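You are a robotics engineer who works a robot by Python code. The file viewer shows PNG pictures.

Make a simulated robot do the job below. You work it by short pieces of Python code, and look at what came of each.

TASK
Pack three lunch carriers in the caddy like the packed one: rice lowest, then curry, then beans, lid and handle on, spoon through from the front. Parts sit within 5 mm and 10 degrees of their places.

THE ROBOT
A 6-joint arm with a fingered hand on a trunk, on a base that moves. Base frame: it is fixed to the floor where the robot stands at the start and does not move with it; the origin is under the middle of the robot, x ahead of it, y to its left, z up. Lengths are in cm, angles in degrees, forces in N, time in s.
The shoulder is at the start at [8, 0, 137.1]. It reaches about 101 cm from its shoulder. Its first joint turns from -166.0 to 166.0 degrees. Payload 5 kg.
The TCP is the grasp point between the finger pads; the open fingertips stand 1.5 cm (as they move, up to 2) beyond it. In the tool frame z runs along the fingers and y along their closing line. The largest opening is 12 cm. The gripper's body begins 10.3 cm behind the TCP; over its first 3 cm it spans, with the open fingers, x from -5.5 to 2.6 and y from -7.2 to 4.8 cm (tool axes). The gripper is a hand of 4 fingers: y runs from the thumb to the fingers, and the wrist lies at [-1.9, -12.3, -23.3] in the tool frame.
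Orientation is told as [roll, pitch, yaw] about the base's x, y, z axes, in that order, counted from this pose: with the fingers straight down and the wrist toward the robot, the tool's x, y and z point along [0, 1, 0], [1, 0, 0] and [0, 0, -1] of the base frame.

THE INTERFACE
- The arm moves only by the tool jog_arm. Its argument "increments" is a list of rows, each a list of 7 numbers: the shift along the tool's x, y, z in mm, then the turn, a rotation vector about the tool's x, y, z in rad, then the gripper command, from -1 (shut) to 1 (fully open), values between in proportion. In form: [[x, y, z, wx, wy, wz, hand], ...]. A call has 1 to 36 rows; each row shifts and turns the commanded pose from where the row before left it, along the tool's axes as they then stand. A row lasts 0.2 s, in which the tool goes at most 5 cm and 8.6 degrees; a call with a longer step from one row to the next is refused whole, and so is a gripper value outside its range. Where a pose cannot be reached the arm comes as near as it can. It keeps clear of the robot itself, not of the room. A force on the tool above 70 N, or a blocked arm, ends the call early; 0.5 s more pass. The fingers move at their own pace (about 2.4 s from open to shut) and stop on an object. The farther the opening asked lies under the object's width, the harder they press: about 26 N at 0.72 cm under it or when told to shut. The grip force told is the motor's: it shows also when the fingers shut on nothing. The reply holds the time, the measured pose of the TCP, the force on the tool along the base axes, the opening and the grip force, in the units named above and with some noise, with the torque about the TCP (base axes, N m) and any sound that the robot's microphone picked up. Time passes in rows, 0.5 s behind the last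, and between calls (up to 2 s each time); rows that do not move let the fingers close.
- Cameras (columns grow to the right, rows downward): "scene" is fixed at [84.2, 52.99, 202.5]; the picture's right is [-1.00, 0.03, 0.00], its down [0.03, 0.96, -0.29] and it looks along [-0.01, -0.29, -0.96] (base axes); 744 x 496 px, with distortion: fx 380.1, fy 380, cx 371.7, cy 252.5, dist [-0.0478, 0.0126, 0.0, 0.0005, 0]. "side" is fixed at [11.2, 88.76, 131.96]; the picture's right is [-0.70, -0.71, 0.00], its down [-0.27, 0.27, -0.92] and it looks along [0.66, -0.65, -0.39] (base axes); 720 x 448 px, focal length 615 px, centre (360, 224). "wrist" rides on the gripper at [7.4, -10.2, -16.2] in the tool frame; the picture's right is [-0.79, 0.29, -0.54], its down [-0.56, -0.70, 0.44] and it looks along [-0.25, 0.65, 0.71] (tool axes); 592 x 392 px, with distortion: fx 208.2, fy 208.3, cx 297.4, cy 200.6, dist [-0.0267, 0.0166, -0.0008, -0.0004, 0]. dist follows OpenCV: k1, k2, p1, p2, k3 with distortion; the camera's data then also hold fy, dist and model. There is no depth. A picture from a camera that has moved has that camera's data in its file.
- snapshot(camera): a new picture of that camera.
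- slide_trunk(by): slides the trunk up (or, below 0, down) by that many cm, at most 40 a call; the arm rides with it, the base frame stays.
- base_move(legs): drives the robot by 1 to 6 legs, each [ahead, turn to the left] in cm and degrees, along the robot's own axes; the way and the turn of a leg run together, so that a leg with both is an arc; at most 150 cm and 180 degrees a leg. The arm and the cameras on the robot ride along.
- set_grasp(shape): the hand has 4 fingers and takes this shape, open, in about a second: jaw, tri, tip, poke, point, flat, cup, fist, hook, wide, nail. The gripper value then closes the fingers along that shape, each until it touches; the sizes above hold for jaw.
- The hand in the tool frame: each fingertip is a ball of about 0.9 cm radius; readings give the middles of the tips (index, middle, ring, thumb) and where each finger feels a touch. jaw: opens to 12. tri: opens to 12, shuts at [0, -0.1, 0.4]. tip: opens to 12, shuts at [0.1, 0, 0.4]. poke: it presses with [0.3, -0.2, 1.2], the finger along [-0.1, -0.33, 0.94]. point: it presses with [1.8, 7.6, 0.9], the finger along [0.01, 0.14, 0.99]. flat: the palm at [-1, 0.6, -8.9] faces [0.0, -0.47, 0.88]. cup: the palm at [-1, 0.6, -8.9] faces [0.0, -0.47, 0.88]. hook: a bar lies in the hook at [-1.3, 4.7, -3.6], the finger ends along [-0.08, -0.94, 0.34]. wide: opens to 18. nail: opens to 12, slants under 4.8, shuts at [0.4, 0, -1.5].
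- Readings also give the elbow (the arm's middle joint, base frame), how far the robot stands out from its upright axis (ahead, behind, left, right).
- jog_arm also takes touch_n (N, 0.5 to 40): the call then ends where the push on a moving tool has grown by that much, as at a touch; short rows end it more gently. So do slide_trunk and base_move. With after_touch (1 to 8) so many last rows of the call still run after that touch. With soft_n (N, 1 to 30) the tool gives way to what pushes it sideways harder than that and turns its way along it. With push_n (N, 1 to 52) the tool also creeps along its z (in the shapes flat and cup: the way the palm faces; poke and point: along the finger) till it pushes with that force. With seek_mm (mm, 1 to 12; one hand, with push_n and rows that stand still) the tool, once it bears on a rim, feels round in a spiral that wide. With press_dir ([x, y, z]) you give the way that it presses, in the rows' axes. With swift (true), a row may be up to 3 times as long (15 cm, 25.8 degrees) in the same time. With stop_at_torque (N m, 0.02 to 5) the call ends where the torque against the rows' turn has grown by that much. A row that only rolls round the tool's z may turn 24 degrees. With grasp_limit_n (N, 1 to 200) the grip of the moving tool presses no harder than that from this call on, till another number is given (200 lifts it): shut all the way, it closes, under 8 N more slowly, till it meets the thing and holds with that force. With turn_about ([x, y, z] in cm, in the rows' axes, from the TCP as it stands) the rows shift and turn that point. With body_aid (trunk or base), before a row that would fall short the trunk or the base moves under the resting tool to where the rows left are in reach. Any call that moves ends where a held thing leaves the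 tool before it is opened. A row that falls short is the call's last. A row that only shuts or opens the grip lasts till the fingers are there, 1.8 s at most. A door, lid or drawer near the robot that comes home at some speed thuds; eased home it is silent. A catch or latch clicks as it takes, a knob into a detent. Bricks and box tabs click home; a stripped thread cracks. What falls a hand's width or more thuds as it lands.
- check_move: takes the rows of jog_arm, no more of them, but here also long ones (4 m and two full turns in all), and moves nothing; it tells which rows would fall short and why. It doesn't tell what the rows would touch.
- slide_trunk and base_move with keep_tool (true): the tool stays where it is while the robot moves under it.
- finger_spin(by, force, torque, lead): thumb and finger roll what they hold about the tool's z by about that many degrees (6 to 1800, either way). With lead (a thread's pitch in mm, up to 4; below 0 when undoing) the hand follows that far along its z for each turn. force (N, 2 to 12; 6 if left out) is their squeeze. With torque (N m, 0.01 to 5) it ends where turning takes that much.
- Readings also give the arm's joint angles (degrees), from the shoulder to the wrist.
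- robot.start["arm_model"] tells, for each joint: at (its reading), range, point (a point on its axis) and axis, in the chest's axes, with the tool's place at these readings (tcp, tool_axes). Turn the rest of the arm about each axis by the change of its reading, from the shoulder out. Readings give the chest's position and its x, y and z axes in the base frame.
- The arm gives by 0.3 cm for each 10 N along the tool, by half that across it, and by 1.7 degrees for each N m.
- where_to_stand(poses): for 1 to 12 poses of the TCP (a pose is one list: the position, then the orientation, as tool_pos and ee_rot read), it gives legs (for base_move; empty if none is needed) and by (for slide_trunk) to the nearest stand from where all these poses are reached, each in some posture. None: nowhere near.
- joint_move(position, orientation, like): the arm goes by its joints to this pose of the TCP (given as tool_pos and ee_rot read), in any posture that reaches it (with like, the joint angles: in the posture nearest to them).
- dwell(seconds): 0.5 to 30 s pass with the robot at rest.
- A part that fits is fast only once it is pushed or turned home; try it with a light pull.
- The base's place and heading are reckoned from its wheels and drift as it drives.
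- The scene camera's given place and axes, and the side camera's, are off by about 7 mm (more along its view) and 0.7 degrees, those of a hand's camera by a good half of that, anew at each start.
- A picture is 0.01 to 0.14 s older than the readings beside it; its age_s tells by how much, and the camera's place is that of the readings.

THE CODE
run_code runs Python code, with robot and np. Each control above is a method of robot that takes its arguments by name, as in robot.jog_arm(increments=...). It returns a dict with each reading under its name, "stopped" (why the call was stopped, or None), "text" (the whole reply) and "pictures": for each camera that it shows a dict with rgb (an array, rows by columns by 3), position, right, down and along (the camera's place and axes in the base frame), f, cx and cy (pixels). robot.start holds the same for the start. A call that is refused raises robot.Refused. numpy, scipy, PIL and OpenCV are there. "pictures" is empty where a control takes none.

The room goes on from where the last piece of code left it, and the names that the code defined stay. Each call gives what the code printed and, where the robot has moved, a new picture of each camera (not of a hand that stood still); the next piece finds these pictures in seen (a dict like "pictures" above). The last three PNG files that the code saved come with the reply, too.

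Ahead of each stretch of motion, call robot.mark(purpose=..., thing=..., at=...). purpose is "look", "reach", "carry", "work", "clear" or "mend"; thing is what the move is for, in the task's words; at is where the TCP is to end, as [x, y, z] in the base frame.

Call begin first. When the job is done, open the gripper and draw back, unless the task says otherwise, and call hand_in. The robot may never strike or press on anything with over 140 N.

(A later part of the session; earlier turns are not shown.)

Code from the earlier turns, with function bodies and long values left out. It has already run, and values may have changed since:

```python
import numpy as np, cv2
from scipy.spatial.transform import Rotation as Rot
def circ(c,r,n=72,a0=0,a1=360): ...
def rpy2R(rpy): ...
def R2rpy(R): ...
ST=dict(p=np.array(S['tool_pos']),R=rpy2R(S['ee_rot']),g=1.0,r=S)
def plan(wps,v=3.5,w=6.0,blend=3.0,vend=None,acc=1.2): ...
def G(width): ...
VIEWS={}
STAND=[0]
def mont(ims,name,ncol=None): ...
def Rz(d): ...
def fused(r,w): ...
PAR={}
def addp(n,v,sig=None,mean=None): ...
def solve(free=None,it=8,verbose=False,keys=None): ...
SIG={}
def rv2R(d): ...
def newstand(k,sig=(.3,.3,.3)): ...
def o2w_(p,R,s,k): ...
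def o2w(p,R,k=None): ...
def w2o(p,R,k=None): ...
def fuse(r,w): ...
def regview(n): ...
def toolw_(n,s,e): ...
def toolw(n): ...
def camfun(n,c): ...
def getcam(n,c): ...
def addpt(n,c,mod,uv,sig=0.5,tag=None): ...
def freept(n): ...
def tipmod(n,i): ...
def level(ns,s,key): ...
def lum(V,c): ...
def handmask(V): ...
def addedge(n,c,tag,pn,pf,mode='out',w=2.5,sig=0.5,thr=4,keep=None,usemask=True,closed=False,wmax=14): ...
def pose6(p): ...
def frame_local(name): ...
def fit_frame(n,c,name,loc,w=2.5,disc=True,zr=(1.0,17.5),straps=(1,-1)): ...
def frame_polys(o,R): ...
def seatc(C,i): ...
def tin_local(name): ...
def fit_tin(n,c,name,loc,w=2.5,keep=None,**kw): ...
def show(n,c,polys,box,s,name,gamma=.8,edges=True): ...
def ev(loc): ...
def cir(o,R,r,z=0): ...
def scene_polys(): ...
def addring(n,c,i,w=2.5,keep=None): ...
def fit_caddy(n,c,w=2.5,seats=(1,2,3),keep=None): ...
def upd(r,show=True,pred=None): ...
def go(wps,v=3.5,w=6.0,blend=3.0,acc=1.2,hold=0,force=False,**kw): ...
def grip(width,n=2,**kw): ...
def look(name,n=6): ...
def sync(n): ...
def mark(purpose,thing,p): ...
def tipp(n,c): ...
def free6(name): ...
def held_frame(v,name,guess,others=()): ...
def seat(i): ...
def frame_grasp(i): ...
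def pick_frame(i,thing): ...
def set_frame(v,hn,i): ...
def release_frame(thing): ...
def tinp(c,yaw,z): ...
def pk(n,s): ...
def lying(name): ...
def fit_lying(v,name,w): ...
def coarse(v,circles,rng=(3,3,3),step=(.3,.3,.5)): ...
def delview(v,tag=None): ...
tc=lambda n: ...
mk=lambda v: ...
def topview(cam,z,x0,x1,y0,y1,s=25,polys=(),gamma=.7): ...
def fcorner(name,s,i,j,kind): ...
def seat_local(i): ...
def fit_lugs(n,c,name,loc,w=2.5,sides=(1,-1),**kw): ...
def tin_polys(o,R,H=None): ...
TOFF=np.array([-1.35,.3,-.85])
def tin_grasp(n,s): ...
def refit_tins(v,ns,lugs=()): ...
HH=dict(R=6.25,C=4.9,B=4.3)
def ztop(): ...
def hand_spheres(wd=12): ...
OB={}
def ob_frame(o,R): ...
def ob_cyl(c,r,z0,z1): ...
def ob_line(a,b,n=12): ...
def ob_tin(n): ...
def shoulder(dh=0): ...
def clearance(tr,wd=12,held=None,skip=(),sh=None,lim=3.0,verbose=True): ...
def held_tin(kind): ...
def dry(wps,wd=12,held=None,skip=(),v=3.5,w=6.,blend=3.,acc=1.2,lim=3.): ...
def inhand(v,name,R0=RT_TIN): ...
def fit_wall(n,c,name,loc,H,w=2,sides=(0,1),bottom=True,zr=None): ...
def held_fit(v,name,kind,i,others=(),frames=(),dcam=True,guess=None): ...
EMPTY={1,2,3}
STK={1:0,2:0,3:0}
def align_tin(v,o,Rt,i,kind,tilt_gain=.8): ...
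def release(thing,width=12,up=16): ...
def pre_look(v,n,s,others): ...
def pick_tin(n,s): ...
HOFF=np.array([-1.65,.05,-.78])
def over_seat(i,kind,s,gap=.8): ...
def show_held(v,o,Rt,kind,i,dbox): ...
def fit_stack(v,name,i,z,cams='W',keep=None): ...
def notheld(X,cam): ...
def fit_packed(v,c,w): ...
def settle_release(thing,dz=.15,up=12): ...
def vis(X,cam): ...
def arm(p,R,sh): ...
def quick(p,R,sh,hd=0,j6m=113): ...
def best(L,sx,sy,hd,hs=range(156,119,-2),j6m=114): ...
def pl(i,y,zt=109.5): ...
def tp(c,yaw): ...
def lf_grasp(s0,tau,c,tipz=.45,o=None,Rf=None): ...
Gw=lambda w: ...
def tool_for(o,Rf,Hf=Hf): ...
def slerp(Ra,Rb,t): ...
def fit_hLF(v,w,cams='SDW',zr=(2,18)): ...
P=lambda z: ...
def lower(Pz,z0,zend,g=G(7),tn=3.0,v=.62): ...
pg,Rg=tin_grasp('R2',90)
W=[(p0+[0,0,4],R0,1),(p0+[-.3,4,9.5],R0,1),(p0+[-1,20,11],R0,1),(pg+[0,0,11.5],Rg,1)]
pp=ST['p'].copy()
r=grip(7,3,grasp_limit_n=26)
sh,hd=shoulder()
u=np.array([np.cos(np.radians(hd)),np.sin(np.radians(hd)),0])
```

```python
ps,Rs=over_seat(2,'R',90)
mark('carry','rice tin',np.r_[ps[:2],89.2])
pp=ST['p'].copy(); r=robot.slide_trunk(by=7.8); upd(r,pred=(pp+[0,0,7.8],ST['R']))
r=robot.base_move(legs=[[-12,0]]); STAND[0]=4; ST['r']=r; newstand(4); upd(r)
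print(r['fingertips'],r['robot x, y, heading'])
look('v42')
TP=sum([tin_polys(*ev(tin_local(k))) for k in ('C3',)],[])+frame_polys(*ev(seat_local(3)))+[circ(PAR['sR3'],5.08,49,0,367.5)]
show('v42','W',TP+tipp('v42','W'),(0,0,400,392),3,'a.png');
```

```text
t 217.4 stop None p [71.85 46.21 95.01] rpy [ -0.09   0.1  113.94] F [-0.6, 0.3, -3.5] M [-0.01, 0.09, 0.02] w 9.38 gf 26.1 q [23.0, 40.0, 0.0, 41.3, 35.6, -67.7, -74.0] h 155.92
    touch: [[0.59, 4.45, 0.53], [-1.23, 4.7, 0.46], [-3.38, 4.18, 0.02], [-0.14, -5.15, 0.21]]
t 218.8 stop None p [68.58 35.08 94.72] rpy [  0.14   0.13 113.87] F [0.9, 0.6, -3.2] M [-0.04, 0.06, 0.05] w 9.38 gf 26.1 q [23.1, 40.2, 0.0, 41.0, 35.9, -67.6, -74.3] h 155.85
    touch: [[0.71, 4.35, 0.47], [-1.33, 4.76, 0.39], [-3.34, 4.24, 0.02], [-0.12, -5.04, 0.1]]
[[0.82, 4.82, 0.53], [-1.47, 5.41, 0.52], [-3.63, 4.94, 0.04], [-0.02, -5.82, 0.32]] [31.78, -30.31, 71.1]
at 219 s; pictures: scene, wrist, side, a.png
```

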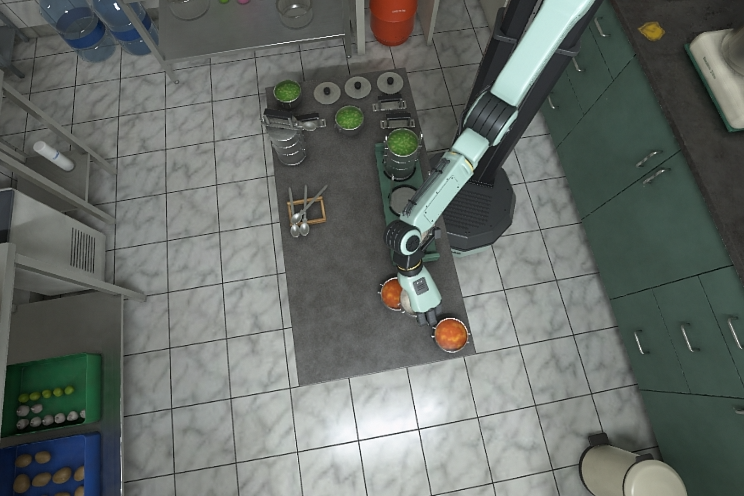

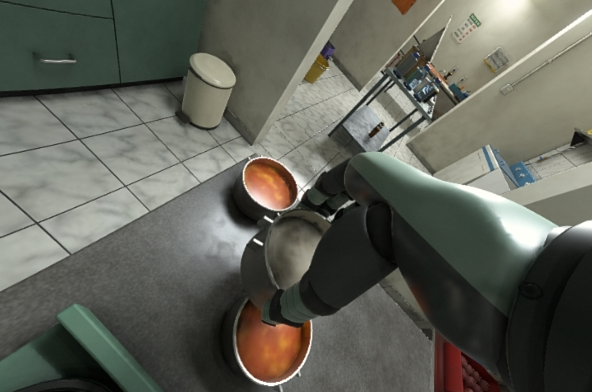

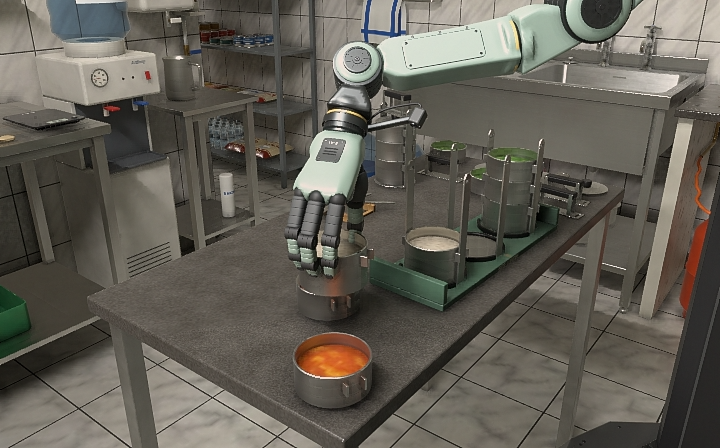

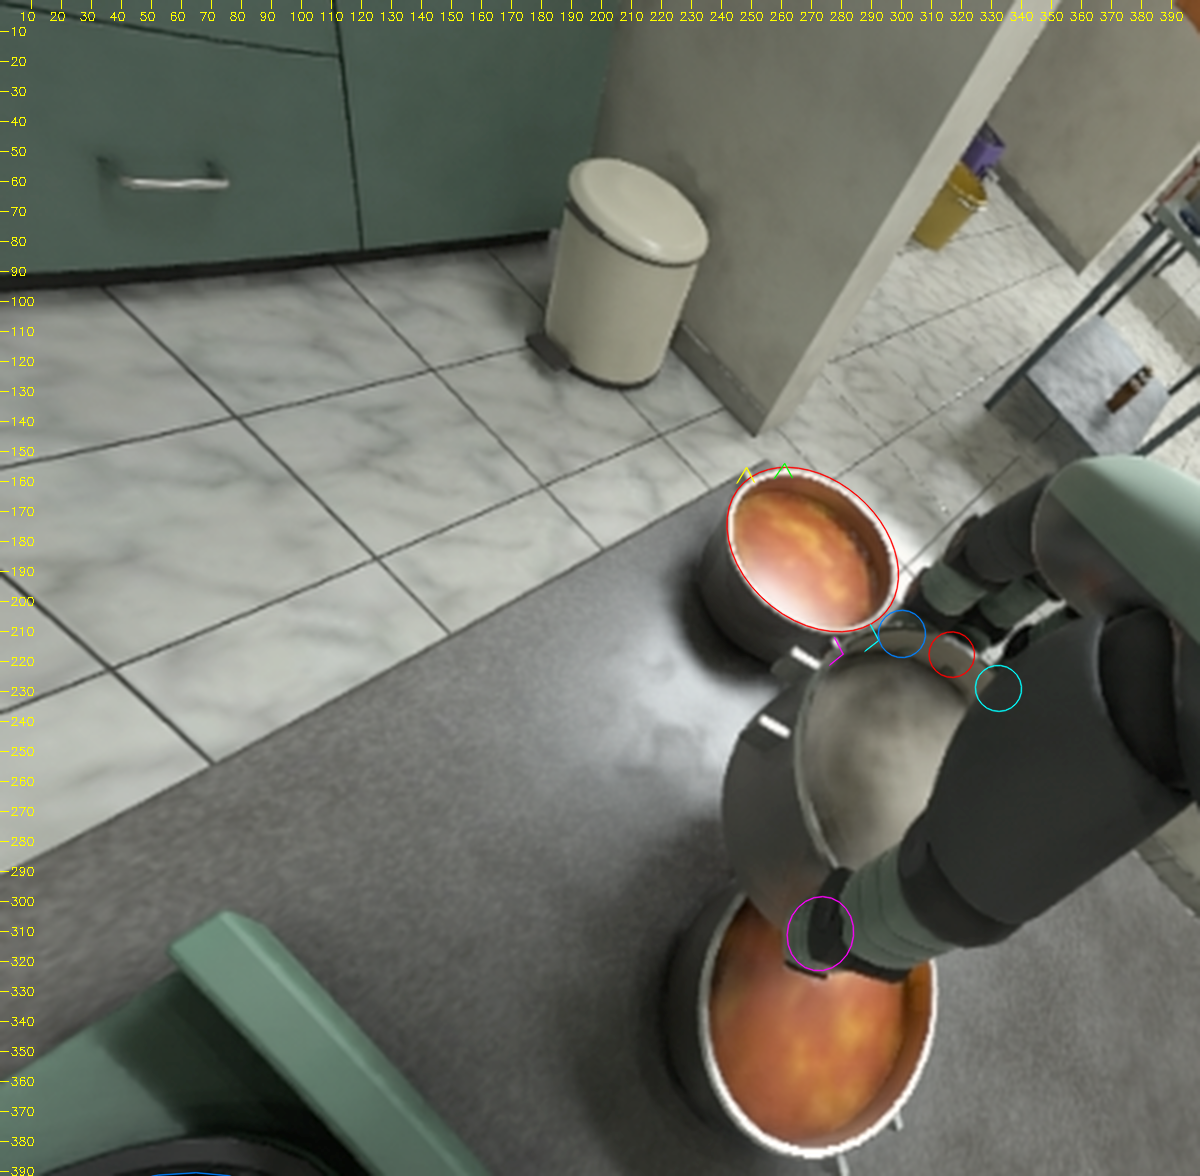

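```python
refit_tins('v42',('C2','C3')); sync('v42'); print(PAR['st4'],SIG['st4'],PAR['n_v42'],shoulder())
def over_seat(i,kind,s,gap=.8,off=None):
    g=PAR[f'G{i}']; R=rpy2R([0,0,g[2]+s]); return np.array([g[0],g[1],ztop()+gap+HH[kind]])-R@(HOFF if off is None else np.array(off)),R
ps,Rs=over_seat(2,'R',90,off=[-1.55,-.35,-.75]); p0=ST['p'].copy(); print(ps)
W=[(p0+[0,-2,7],slerp(ST['R'],Rs,.3),None),([68.3,25,110.6],slerp(ST['R'],Rs,.7),None),(ps+[0,9,1.6],Rs,None),(ps+[0,0,1.0],Rs,None),(ps,Rs,None)]
tr=dry(W,10,held_tin('R'),v=3,acc=.5,blend=2.5)
clearance([(np.r_[ps[:2],z],Rs) for z in (89.1,92,95,100)],12,None,lim=3);
```

```text
[ 0.88 -0.13  1.59] [0.15 0.11 0.12] [ 0.   -0.    0.07 -0.    0.    0.01] (array([ 35.01, -22.62, 155.83]), np.float64(72.74611704155727))
[ 68.38   0.17 108.96]
rows 22 j6 max 112 (row 19) reach max 72.5 al min 11 | {('held', 'C2'): (2.9, 0), ('held', 'G3'): (2.6, 13), ('held', 'G2'): (1.1, 21)}
   every row is in reach
rows 4 j6 max 99 (row 3) reach max 57.4 al min 5 | {('thumb', 'G2'): (1.8, 0), ('palm', 'G2'): (1.0, 0), ('tip', 'S1'): (1.3, 0), ('thumb', 'S1'): (1.7, 0), ('palm', 'S1'): (2.9, 0), ('tip', 'S3'): (0.4, 0), ('fing', 'S3'): (-0.2, 0)}
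at 219 s; pictures: scene, wrist, side
```

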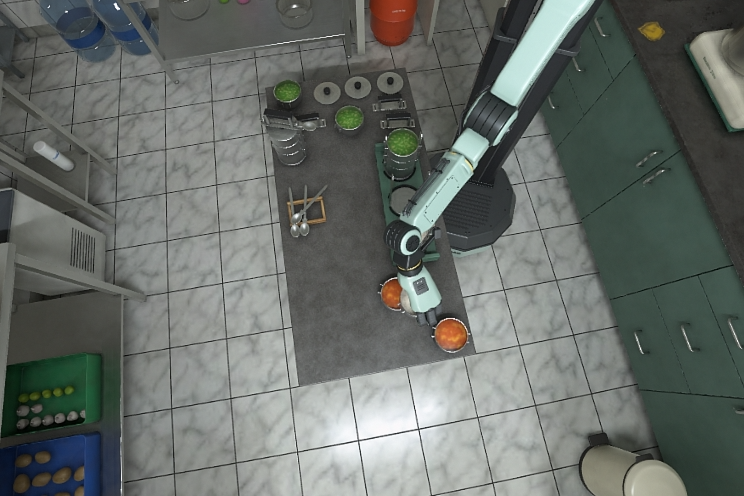

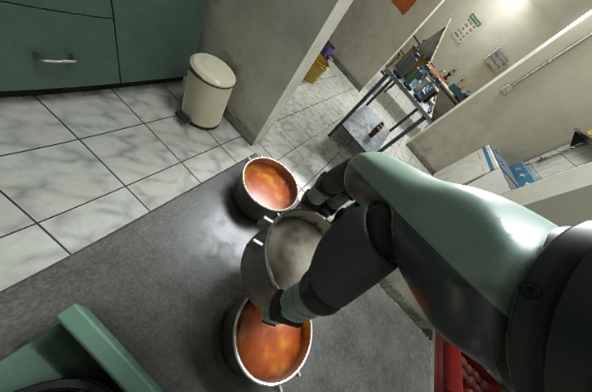

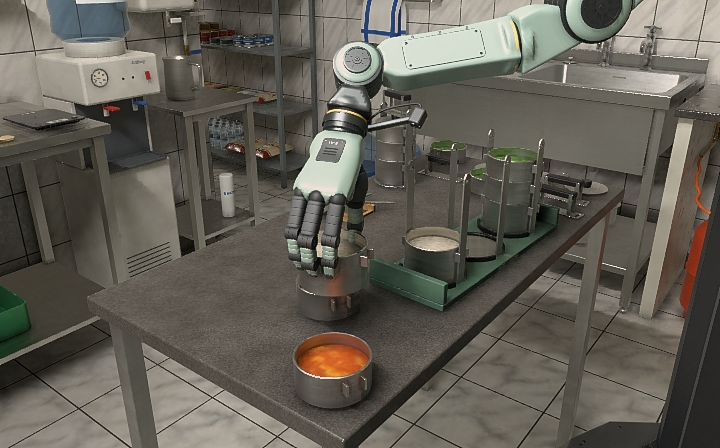

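```python
r=go(W,v=3,acc=.5,hold=2,blend=2.5)
look('v43')
def held_fit(v,name,kind,i,others=(),frames=(),dcam=True,guess=None,dkeep=None,stacks=()):
    addp(name,np.r_[TOFF,0,0,0] if guess is None else guess,[.4,.4,.12,2.5,2.5,3]); loc=inhand(v,name); st=f"st{VIEWS[v]['stand']}"
    for w in (3.5,2,1.3):
        fit_tin(v,'W',name,loc,w); fit_lugs(v,'W',name,loc,w+.5,sides=(1,)); fit_wall(v,'W',name,loc,HH[kind],w)
        if dcam: fit_wall(v,'D',name,loc,HH[kind],min(w,2))
        for j in (i,)+tuple(frames): fit_frame(v,'W',f'G{j}',seat_local(j),min(w,2),disc=j in EMPTY,zr=(STK[j]+1,18.5))
        for n in others: fit_tin(v,'W',n,tin_local(n),min(w,2))
        for n in stacks: fit_tin(v,'W',n,([n],lambda a:(a,np.eye(3))),min(w,2))
        solve([name,'n_'+v,st,f'G{i}'],it=3)
    o,R=ev(loc); g=PAR[f'G{i}']; e=Rot.from_matrix(R).as_euler('xyz',degrees=True)
    print('in hand',PAR[name],SIG[name],'n',PAR['n_'+v],st,PAR[st]); print('rim',o,'tilt/yaw',e,'bottom',o-R[:,2]*HH[kind],'frame',g)
    return o,R
o,Rt=held_fit('v43','hR2','R',2,('C3',),(),guess=np.r_[-1.5,-.3,-.78,0,0,0])
show_held('v43',o,Rt,'R',2,(425,80,535,185))
```

```text
t 223.8 stop None p [ 68.17  -0.02 109.08] rpy [-0.04 -0.25 93.11] F [-0.4, 0.2, -3.8] M [0.04, 0.07, 0.02] w 9.43 gf 26.1 q [56.1, 5.1, 0.0, 120.3, 38.9, -110.2, -57.7] h 156.11
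    mean force: [-0.21, 0.23, -3.91] | touch: [[0.68, 4.3, 0.55], [-1.29, 4.71, 0.4], [-3.59, 4.12, -0.04], [-0.04, -5.07, 0.27]]
in hand [-1.5  -0.17 -0.69  1.28  1.99 -0.68] [0.02 0.03 0.05 0.43 0.3  0.4 ] n [ 0.01  0.1  -0.01  0.03  0.03 -0.01] st4 [ 0.87 -0.12  1.58]
rim [ 69.69   0.   109.76] tilt/yaw [   0.98   -1.98 -176.24] bottom [ 69.48  -0.12 103.52] frame [69.94 -0.07  3.27]
at 224 s; pictures: scene, wrist, side, a.png, b.png
```

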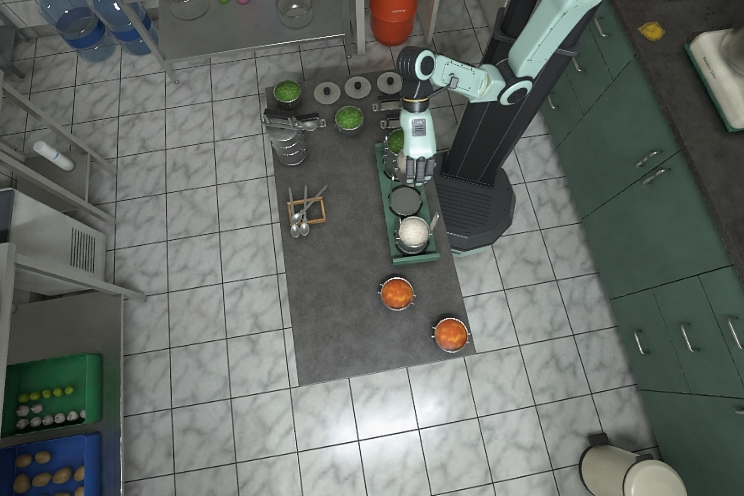

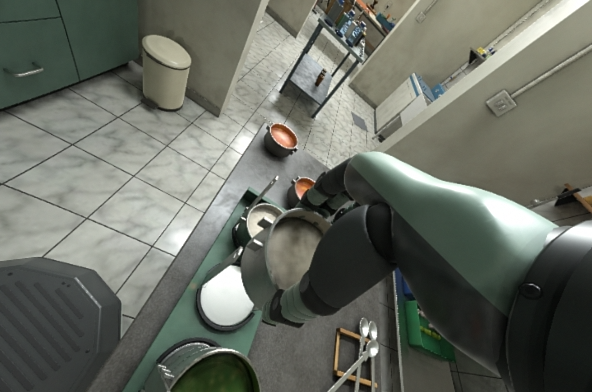

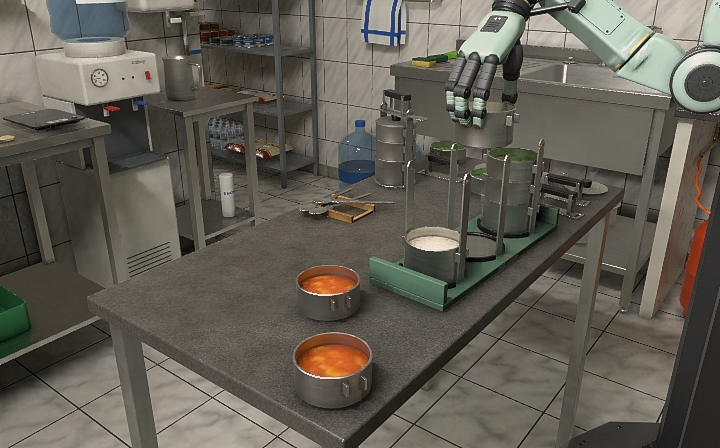

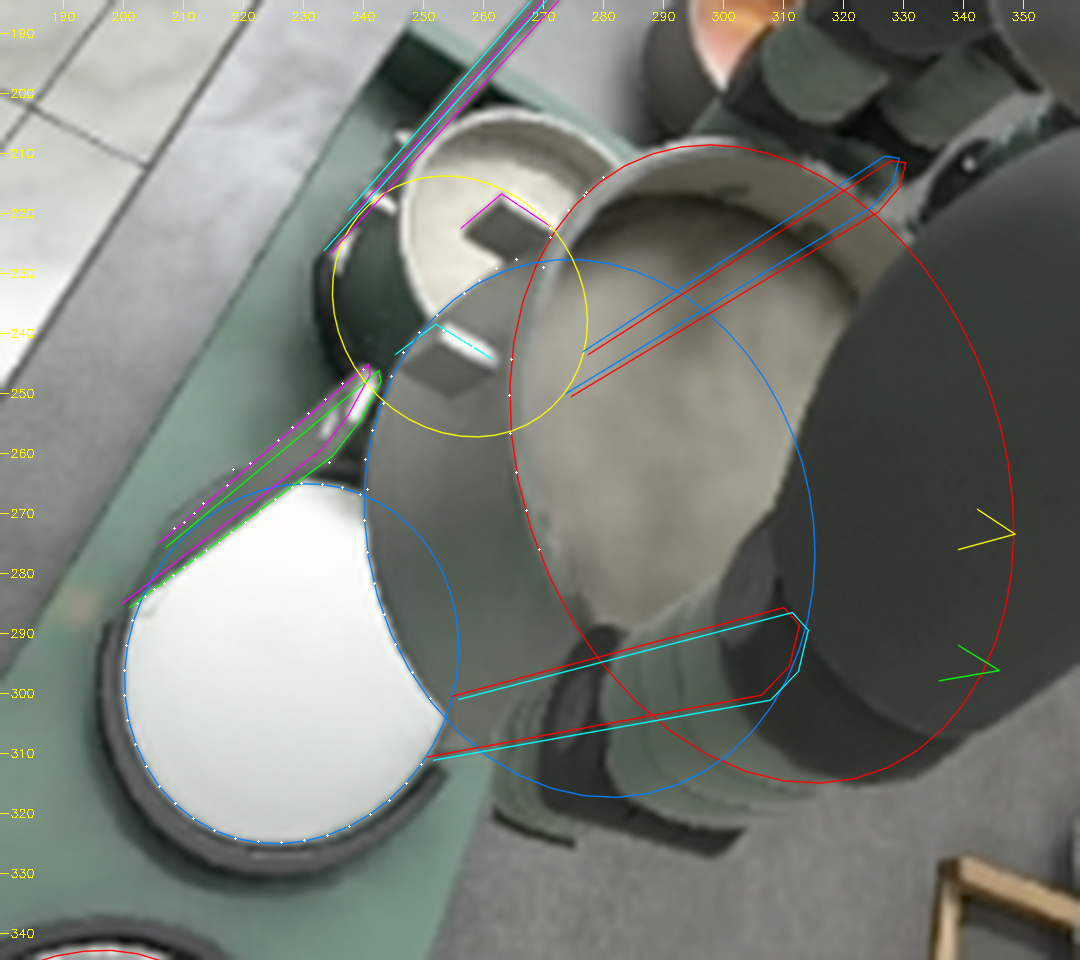

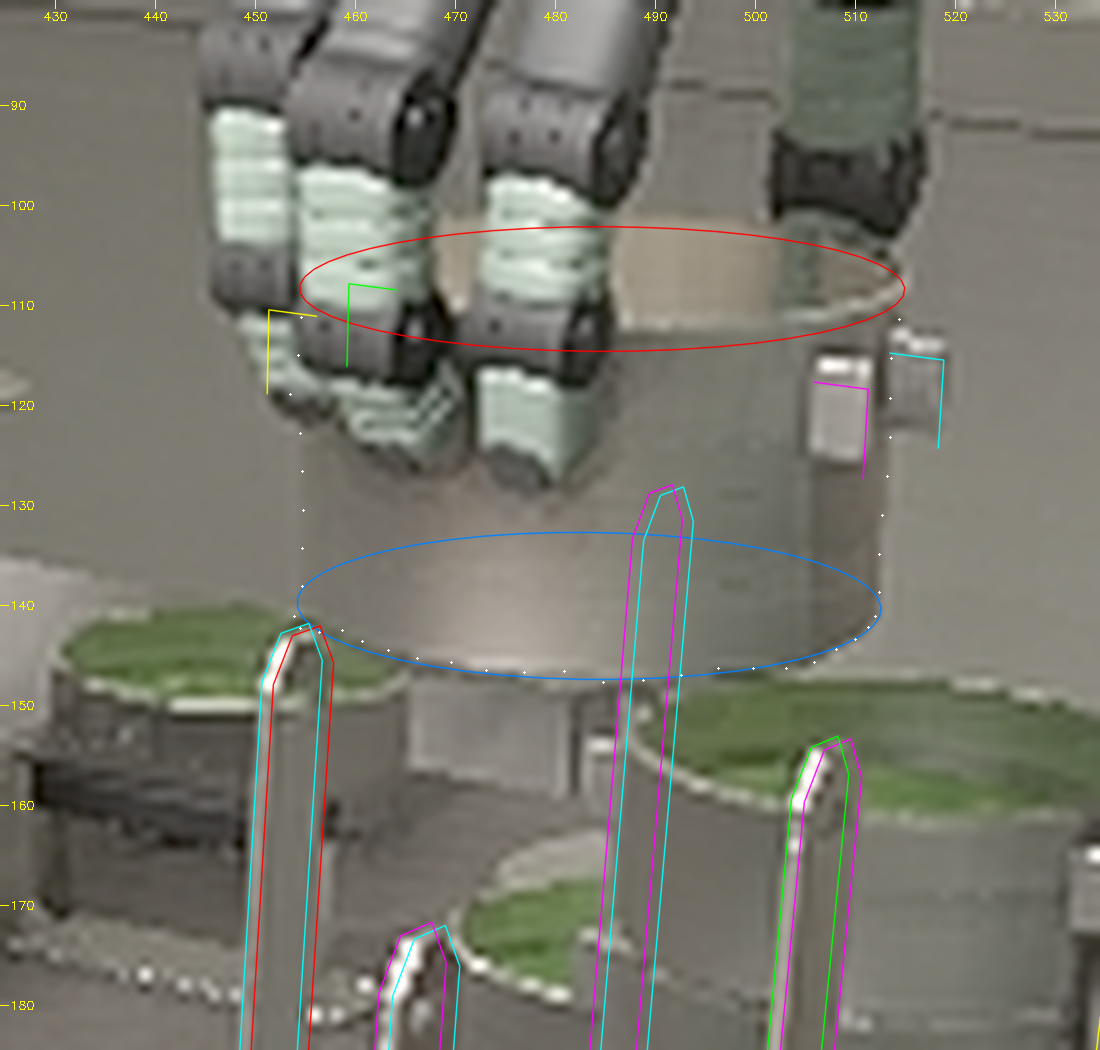

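```python
Pz=align_tin('v43',o+[0,-.08,0],Rt,2,'R',.75)
print(Pz(o[2])[0]-ST['p'],R2rpy(Pz(0)[1]))
clearance([Pz(z) for z in (89.7,92,95,100)],9.6,None,lim=2)
z=lower(Pz,o[2],89.15)
print(ST['r']['fingertips'])
```

```text
[ 0.3   0.04 -0.04] [-1.49 -1.04 92.62]
rows 4 j6 max 95 (row 3) reach max 57.5 al min 4 | {('thumb', 'G2'): (1.7, 0), ('palm', 'G2'): (0.8, 0), ('tip', 'S3'): (1.6, 0), ('fing', 'S3'): (0.9, 0)}
t 232.8 stop stopped in row 35: the force on the tool changed by as much as was asked; the commanded pose now lies on the row's line, as far along as the tool got p [68.43 -0.01 89.01] rpy [-1.49 -0.54 93.13] F [-0.6, 0.4, -3.3] M [-0.02, 0.03, 0.01] w 9.42 gf 26.3 q [56.2, -1.3, 0.0, 92.8, 36.4, -81.9, -79.3] h 156.11
    touch: [[0.68, 4.33, 0.49], [-1.19, 4.79, 0.38], [-3.52, 4.19, -0.02], [-0.03, -5.06, 0.29]] | stopped in row 35: the force on the tool changed by as much as was asked; the commanded pose now lies on the row's line, as far along as the tool got
rim z 89.73069202175421
[[0.82, 4.82, 0.53], [-1.41, 5.41, 0.42], [-3.63, 4.94, 0.04], [-0.02, -5.82, 0.32]]
at 233 s; pictures: scene, wrist, side
```

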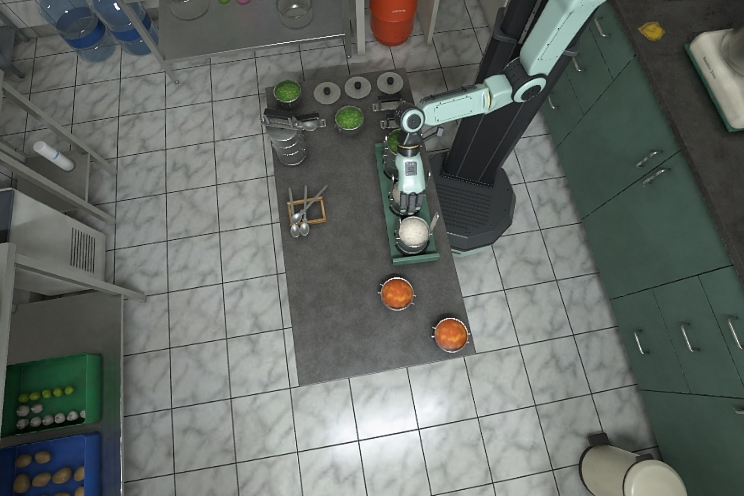

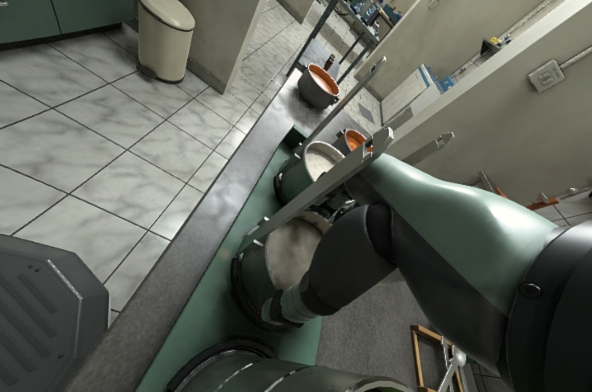

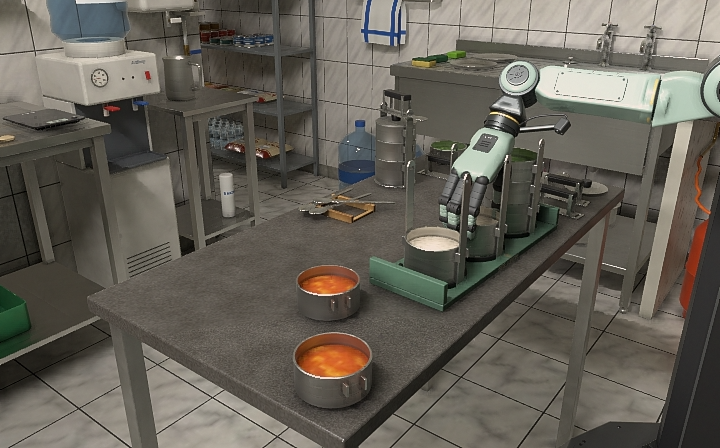

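```python
def settle_release(thing,dz=.15,up=12,width=12):
    R=ST['R']; d=R.T@[0,0,-dz*10]
    r=robot.jog_arm(increments=[[*map(float,d),0,0,0,ST['g']]]+[[0,0,0,0,0,0,ST['g']]]*2); upd(r)
    return release(thing,width,up)
free=settle_release('rice tin',.12,15,11.3)
look('v44'); EMPTY.discard(2); STK[2]=6.9
fit_stack('v44','sR2',2,89.85,'W',vis); OB['S2']=ob_cyl(PAR['G2'],5.1,83.5,89.93)
GP=frame_polys(*ev(seat_local(2)))
show('v44','W',GP+[circ(PAR['sR2'],5.08,49,0,367.5)]+tipp('v44','W'),(200,110,400,360),4,'a.png',gamma=.7);
show('v44','D',GP+[circ(PAR['sR2'],5.08,49,0,367.5),circ(PAR['sR3'],5.08,49,0,367.5)],(400,170,520,290),8,'b.png',gamma=.7);
```

```text
t 233.4 stop None p [68.35 -0.05 89.05] rpy [-1.49 -0.96 92.61] F [-0.3, 0.4, -0.7] M [-0.14, 0.0, 0.0] w 9.42 gf 26.0 q [56.4, -1.5, 0.0, 92.8, 36.8, -81.5, -79.2] h 156.12
    mean force: [0.01, 0.26, 0.01] | touch: [[0.71, 4.33, 0.48], [-1.15, 4.82, 0.48], [-3.56, 4.33, 0.04], [-0.07, -5.1, 0.3]]
t 235.1 stop None p [68.4  -0.08 88.96] rpy [-1.5  -1.06 92.58] F [0.0, -1.3, -0.3] M [0.02, 0.0, -0.04] w 11.51 gf 0.1 q [56.6, -1.5, 0.0, 92.6, 37.0, -81.3, -79.4] h 156.11
    mean force: [-0.07, -0.42, 0.48] | touch: [-, [-1.08, 8.25, -1.14], -, -]
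   tips [[0.75, 6.65, 0.5], [-1.46, 6.5, 0.43], [-3.61, 6.65, 0.14], [0.0, -6.79, 0.34]]
   free False
sR2 [69.96 -0.2  89.79] [0.09 0.13 0.22] frame [69.94 -0.07  3.27]
at 235 s; pictures: scene, wrist, side, a.png, b.png
```

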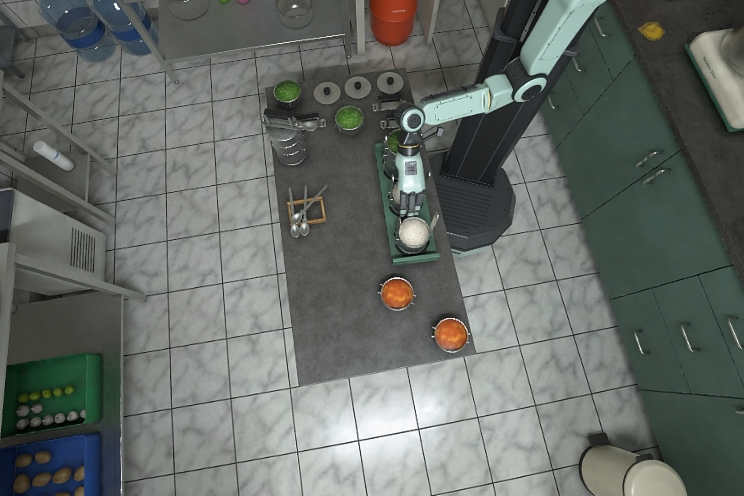

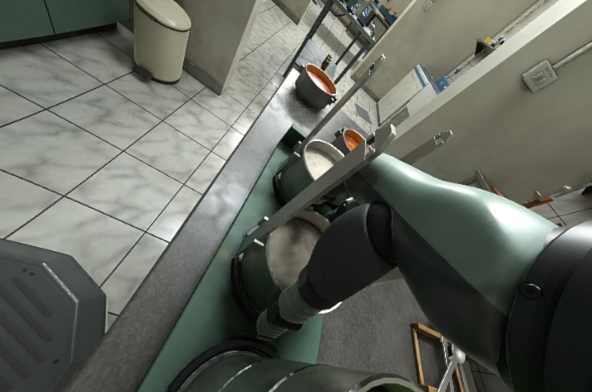

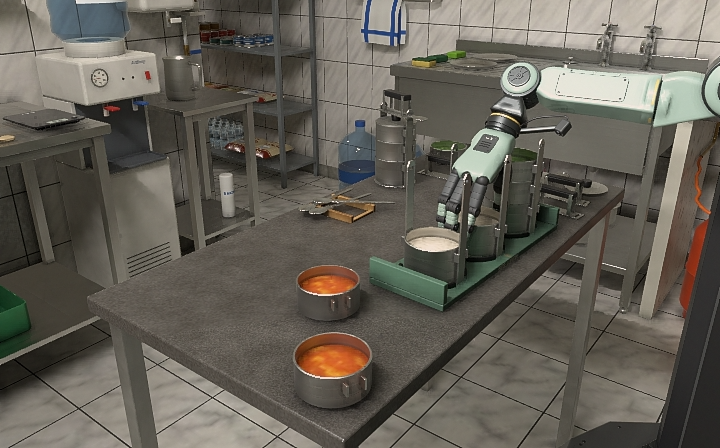

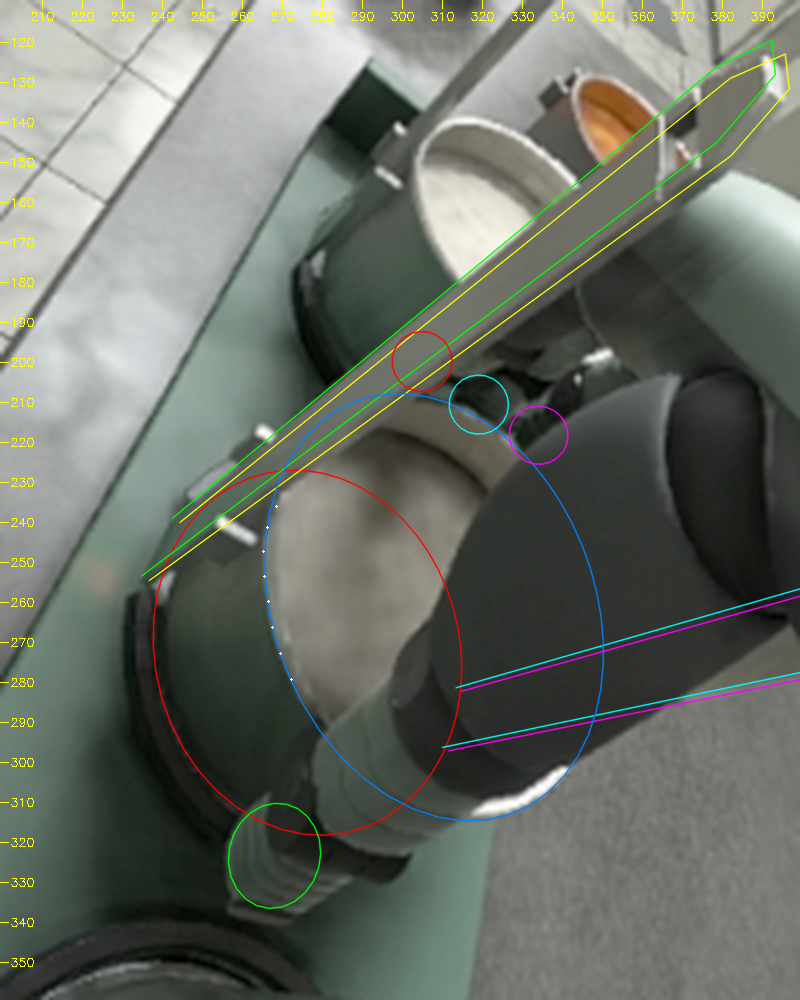

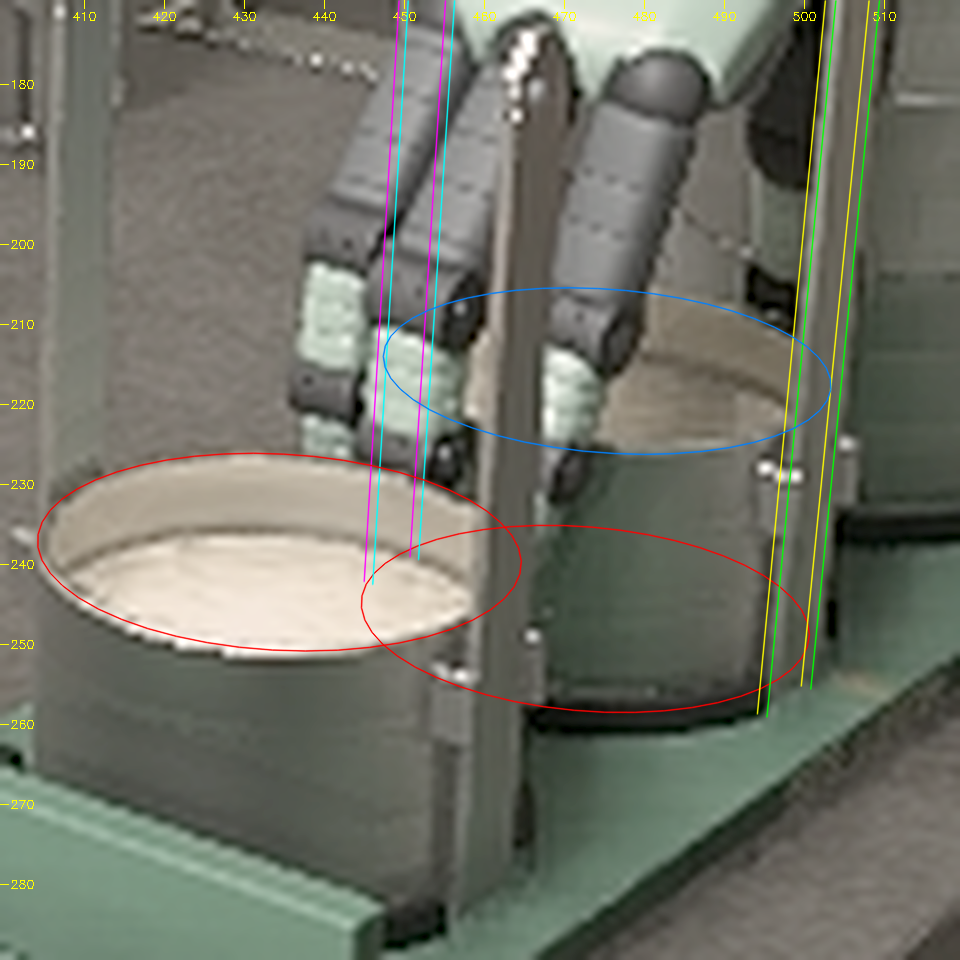

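```python
p0,R0=ST['p'].copy(),ST['R'].copy(); pg,Rg=tin_grasp('C2',90); sh,hd=shoulder(); print(pg,R2rpy(Rg),sh,hd, quick(pg,Rg,sh,hd))
g0=ST['g']
W=[(p0+[0,-.25,1.2],R0,g0),(p0+[0,-.25,5],R0,g0),(p0+[-.2,4,11],R0,1),(p0+[-1.2,20,12],R0,1),(pg+[-1,-3,10],Rg,1),(pg+[0,0,4.5],Rg,1)]
tr=dry(W,11.5,v=3.5,blend=2)
rows,_=plan(W+[(pg,Rg,1)],3.5,6,2); print(robot.check_move(increments=rows)['text'])
```

```text
[73.51 32.25 85.95] [ 0.    0.   69.61] [ 34.89 -23.07 156.11] 72.73055806136847 (np.float64(37.02195446440462), np.float64(38.48825505704808), np.float64(73.23081511633121), np.float64(124.09807436050168))
rows 17 j6 max 92 (row 4) reach max 70.4 al min 4 | {('fing', 'G2'): (2.9, 1), ('thumb', 'G2'): (1.9, 0), ('palm', 'G2'): (0.8, 1), ('tip', 'S1'): (1.2, 1), ('thumb', 'S1'): (1.6, 1), ('palm', 'S1'): (2.9, 0), ('tip', 'S3'): (1.1, 0), ('fing', 'S3'): (0.8, 0), ('tip', 'S2'): (0.8, 0), ('fing', 'S2'): (0.9, 0), ('thumb', 'S2'): (0.9, 0), ('tip', 'G3'): (1.9, 5), ('fing', 'G3'): (1.7, 5), ('tip', 'G2'): (2.9, 5), ('thumb', 'G3'): (2.8, 8), ('tip', 'C2'): (2.5, 16)}
   every row is in reach
every row is in reach
fingertips at the last pose, as now bent (base frame): [[75.9, 37.6, 85.3], [77.9, 36.7, 85.3], [80.0, 36.0, 85.7], [71.7, 24.9, 85.5]]
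at 235 s; pictures: scene, wrist, side
```

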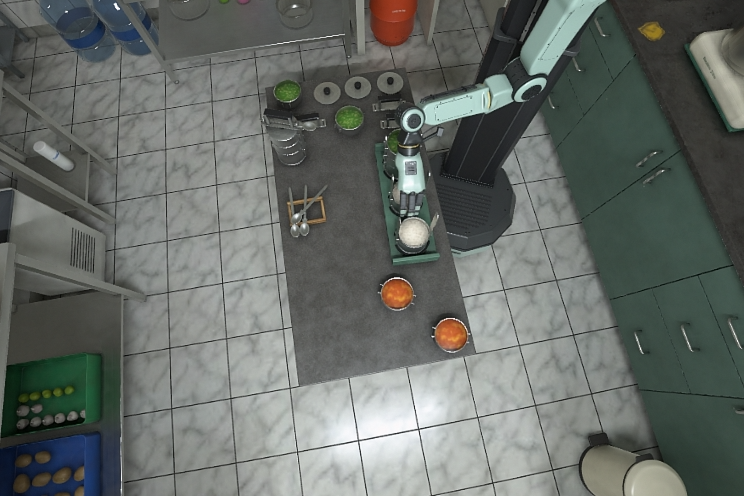

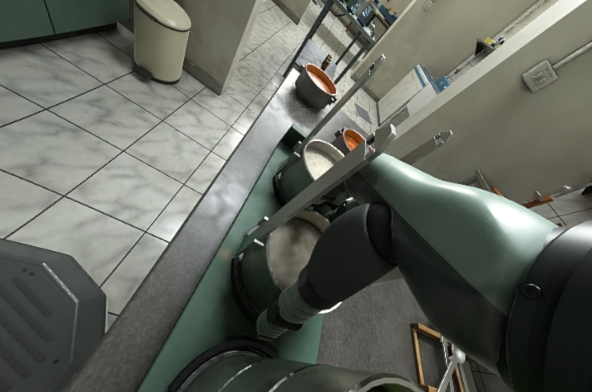

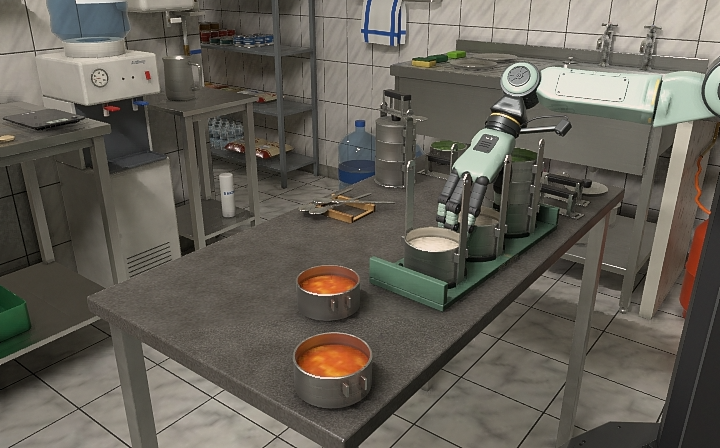

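```python
W=[(p0+[0,-.25,1.2],R0,g0),(p0+[0,-.25,7],R0,g0),(p0+[-.2,4,14.5],R0,1),(p0+[-1,19,15],R0,1),(pg+[-1,-2,11],Rg,1),(pg+[0,0,4.5],Rg,1)]
tr=dry(W,11.5,v=3.5,blend=2.5)
mark('reach','curry tin',pg)
r=go(W,v=3.5,blend=2.5)
pre_look('v45','C2',90,('C3',))
for n in ('sR2','sR3'):
    delview('v40',n); delview('v41',n)
    for w in (2.5,1.3):
        for c in 'SD': fit_tin('v45',c,n,([n],lambda a:(a,np.eye(3))),w)
        solve([n],it=3)
    print(n,PAR[n])
show('v45','D',frame_polys(*ev(seat_local(3)))+frame_polys(*ev(seat_local(2)))+[circ(PAR[n],5.08,49,0,367.5) for n in ('sR2','sR3')],(380,130,530,300),6,'b.png',gamma=.7);
```

```text
rows 18 j6 max 96 (row 5) reach max 70.4 al min 4 | {('fing', 'G2'): (2.9, 1), ('thumb', 'G2'): (1.9, 0), ('palm', 'G2'): (0.8, 1), ('tip', 'S1'): (1.2, 1), ('thumb', 'S1'): (1.6, 2), ('palm', 'S1'): (2.9, 0), ('tip', 'S3'): (1.1, 0), ('fing', 'S3'): (0.8, 0), ('tip', 'S2'): (0.8, 0), ('fing', 'S2'): (0.9, 0), ('thumb', 'S2'): (0.9, 0), ('tip', 'G3'): (2.4, 5), ('tip', 'C2'): (2.5, 17)}
   every row is in reach
t 239.2 stop None p [73.44 32.18 90.41] rpy [-0.1   0.06 69.77] F [-0.5, -0.5, 0.3] M [-0.01, 0.02, -0.03] w 11.89 gf 0.1 q [22.6, 28.7, 0.0, 53.4, 15.7, -47.9, -26.8] h 156.11
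C2 [ 74.88  32.05 -20.31] n [-0.07  0.1   0.06  0.02  0.03  0.05] st [ 0.88 -0.12  1.59] at [73.29 32.22 90.44] goal [73.51 32.24 85.95]
sR2 [69.89 -0.17 89.88]
sR3 [68.85 13.34 89.82]
at 239 s; pictures: scene, wrist, side, a.png, b.png
```

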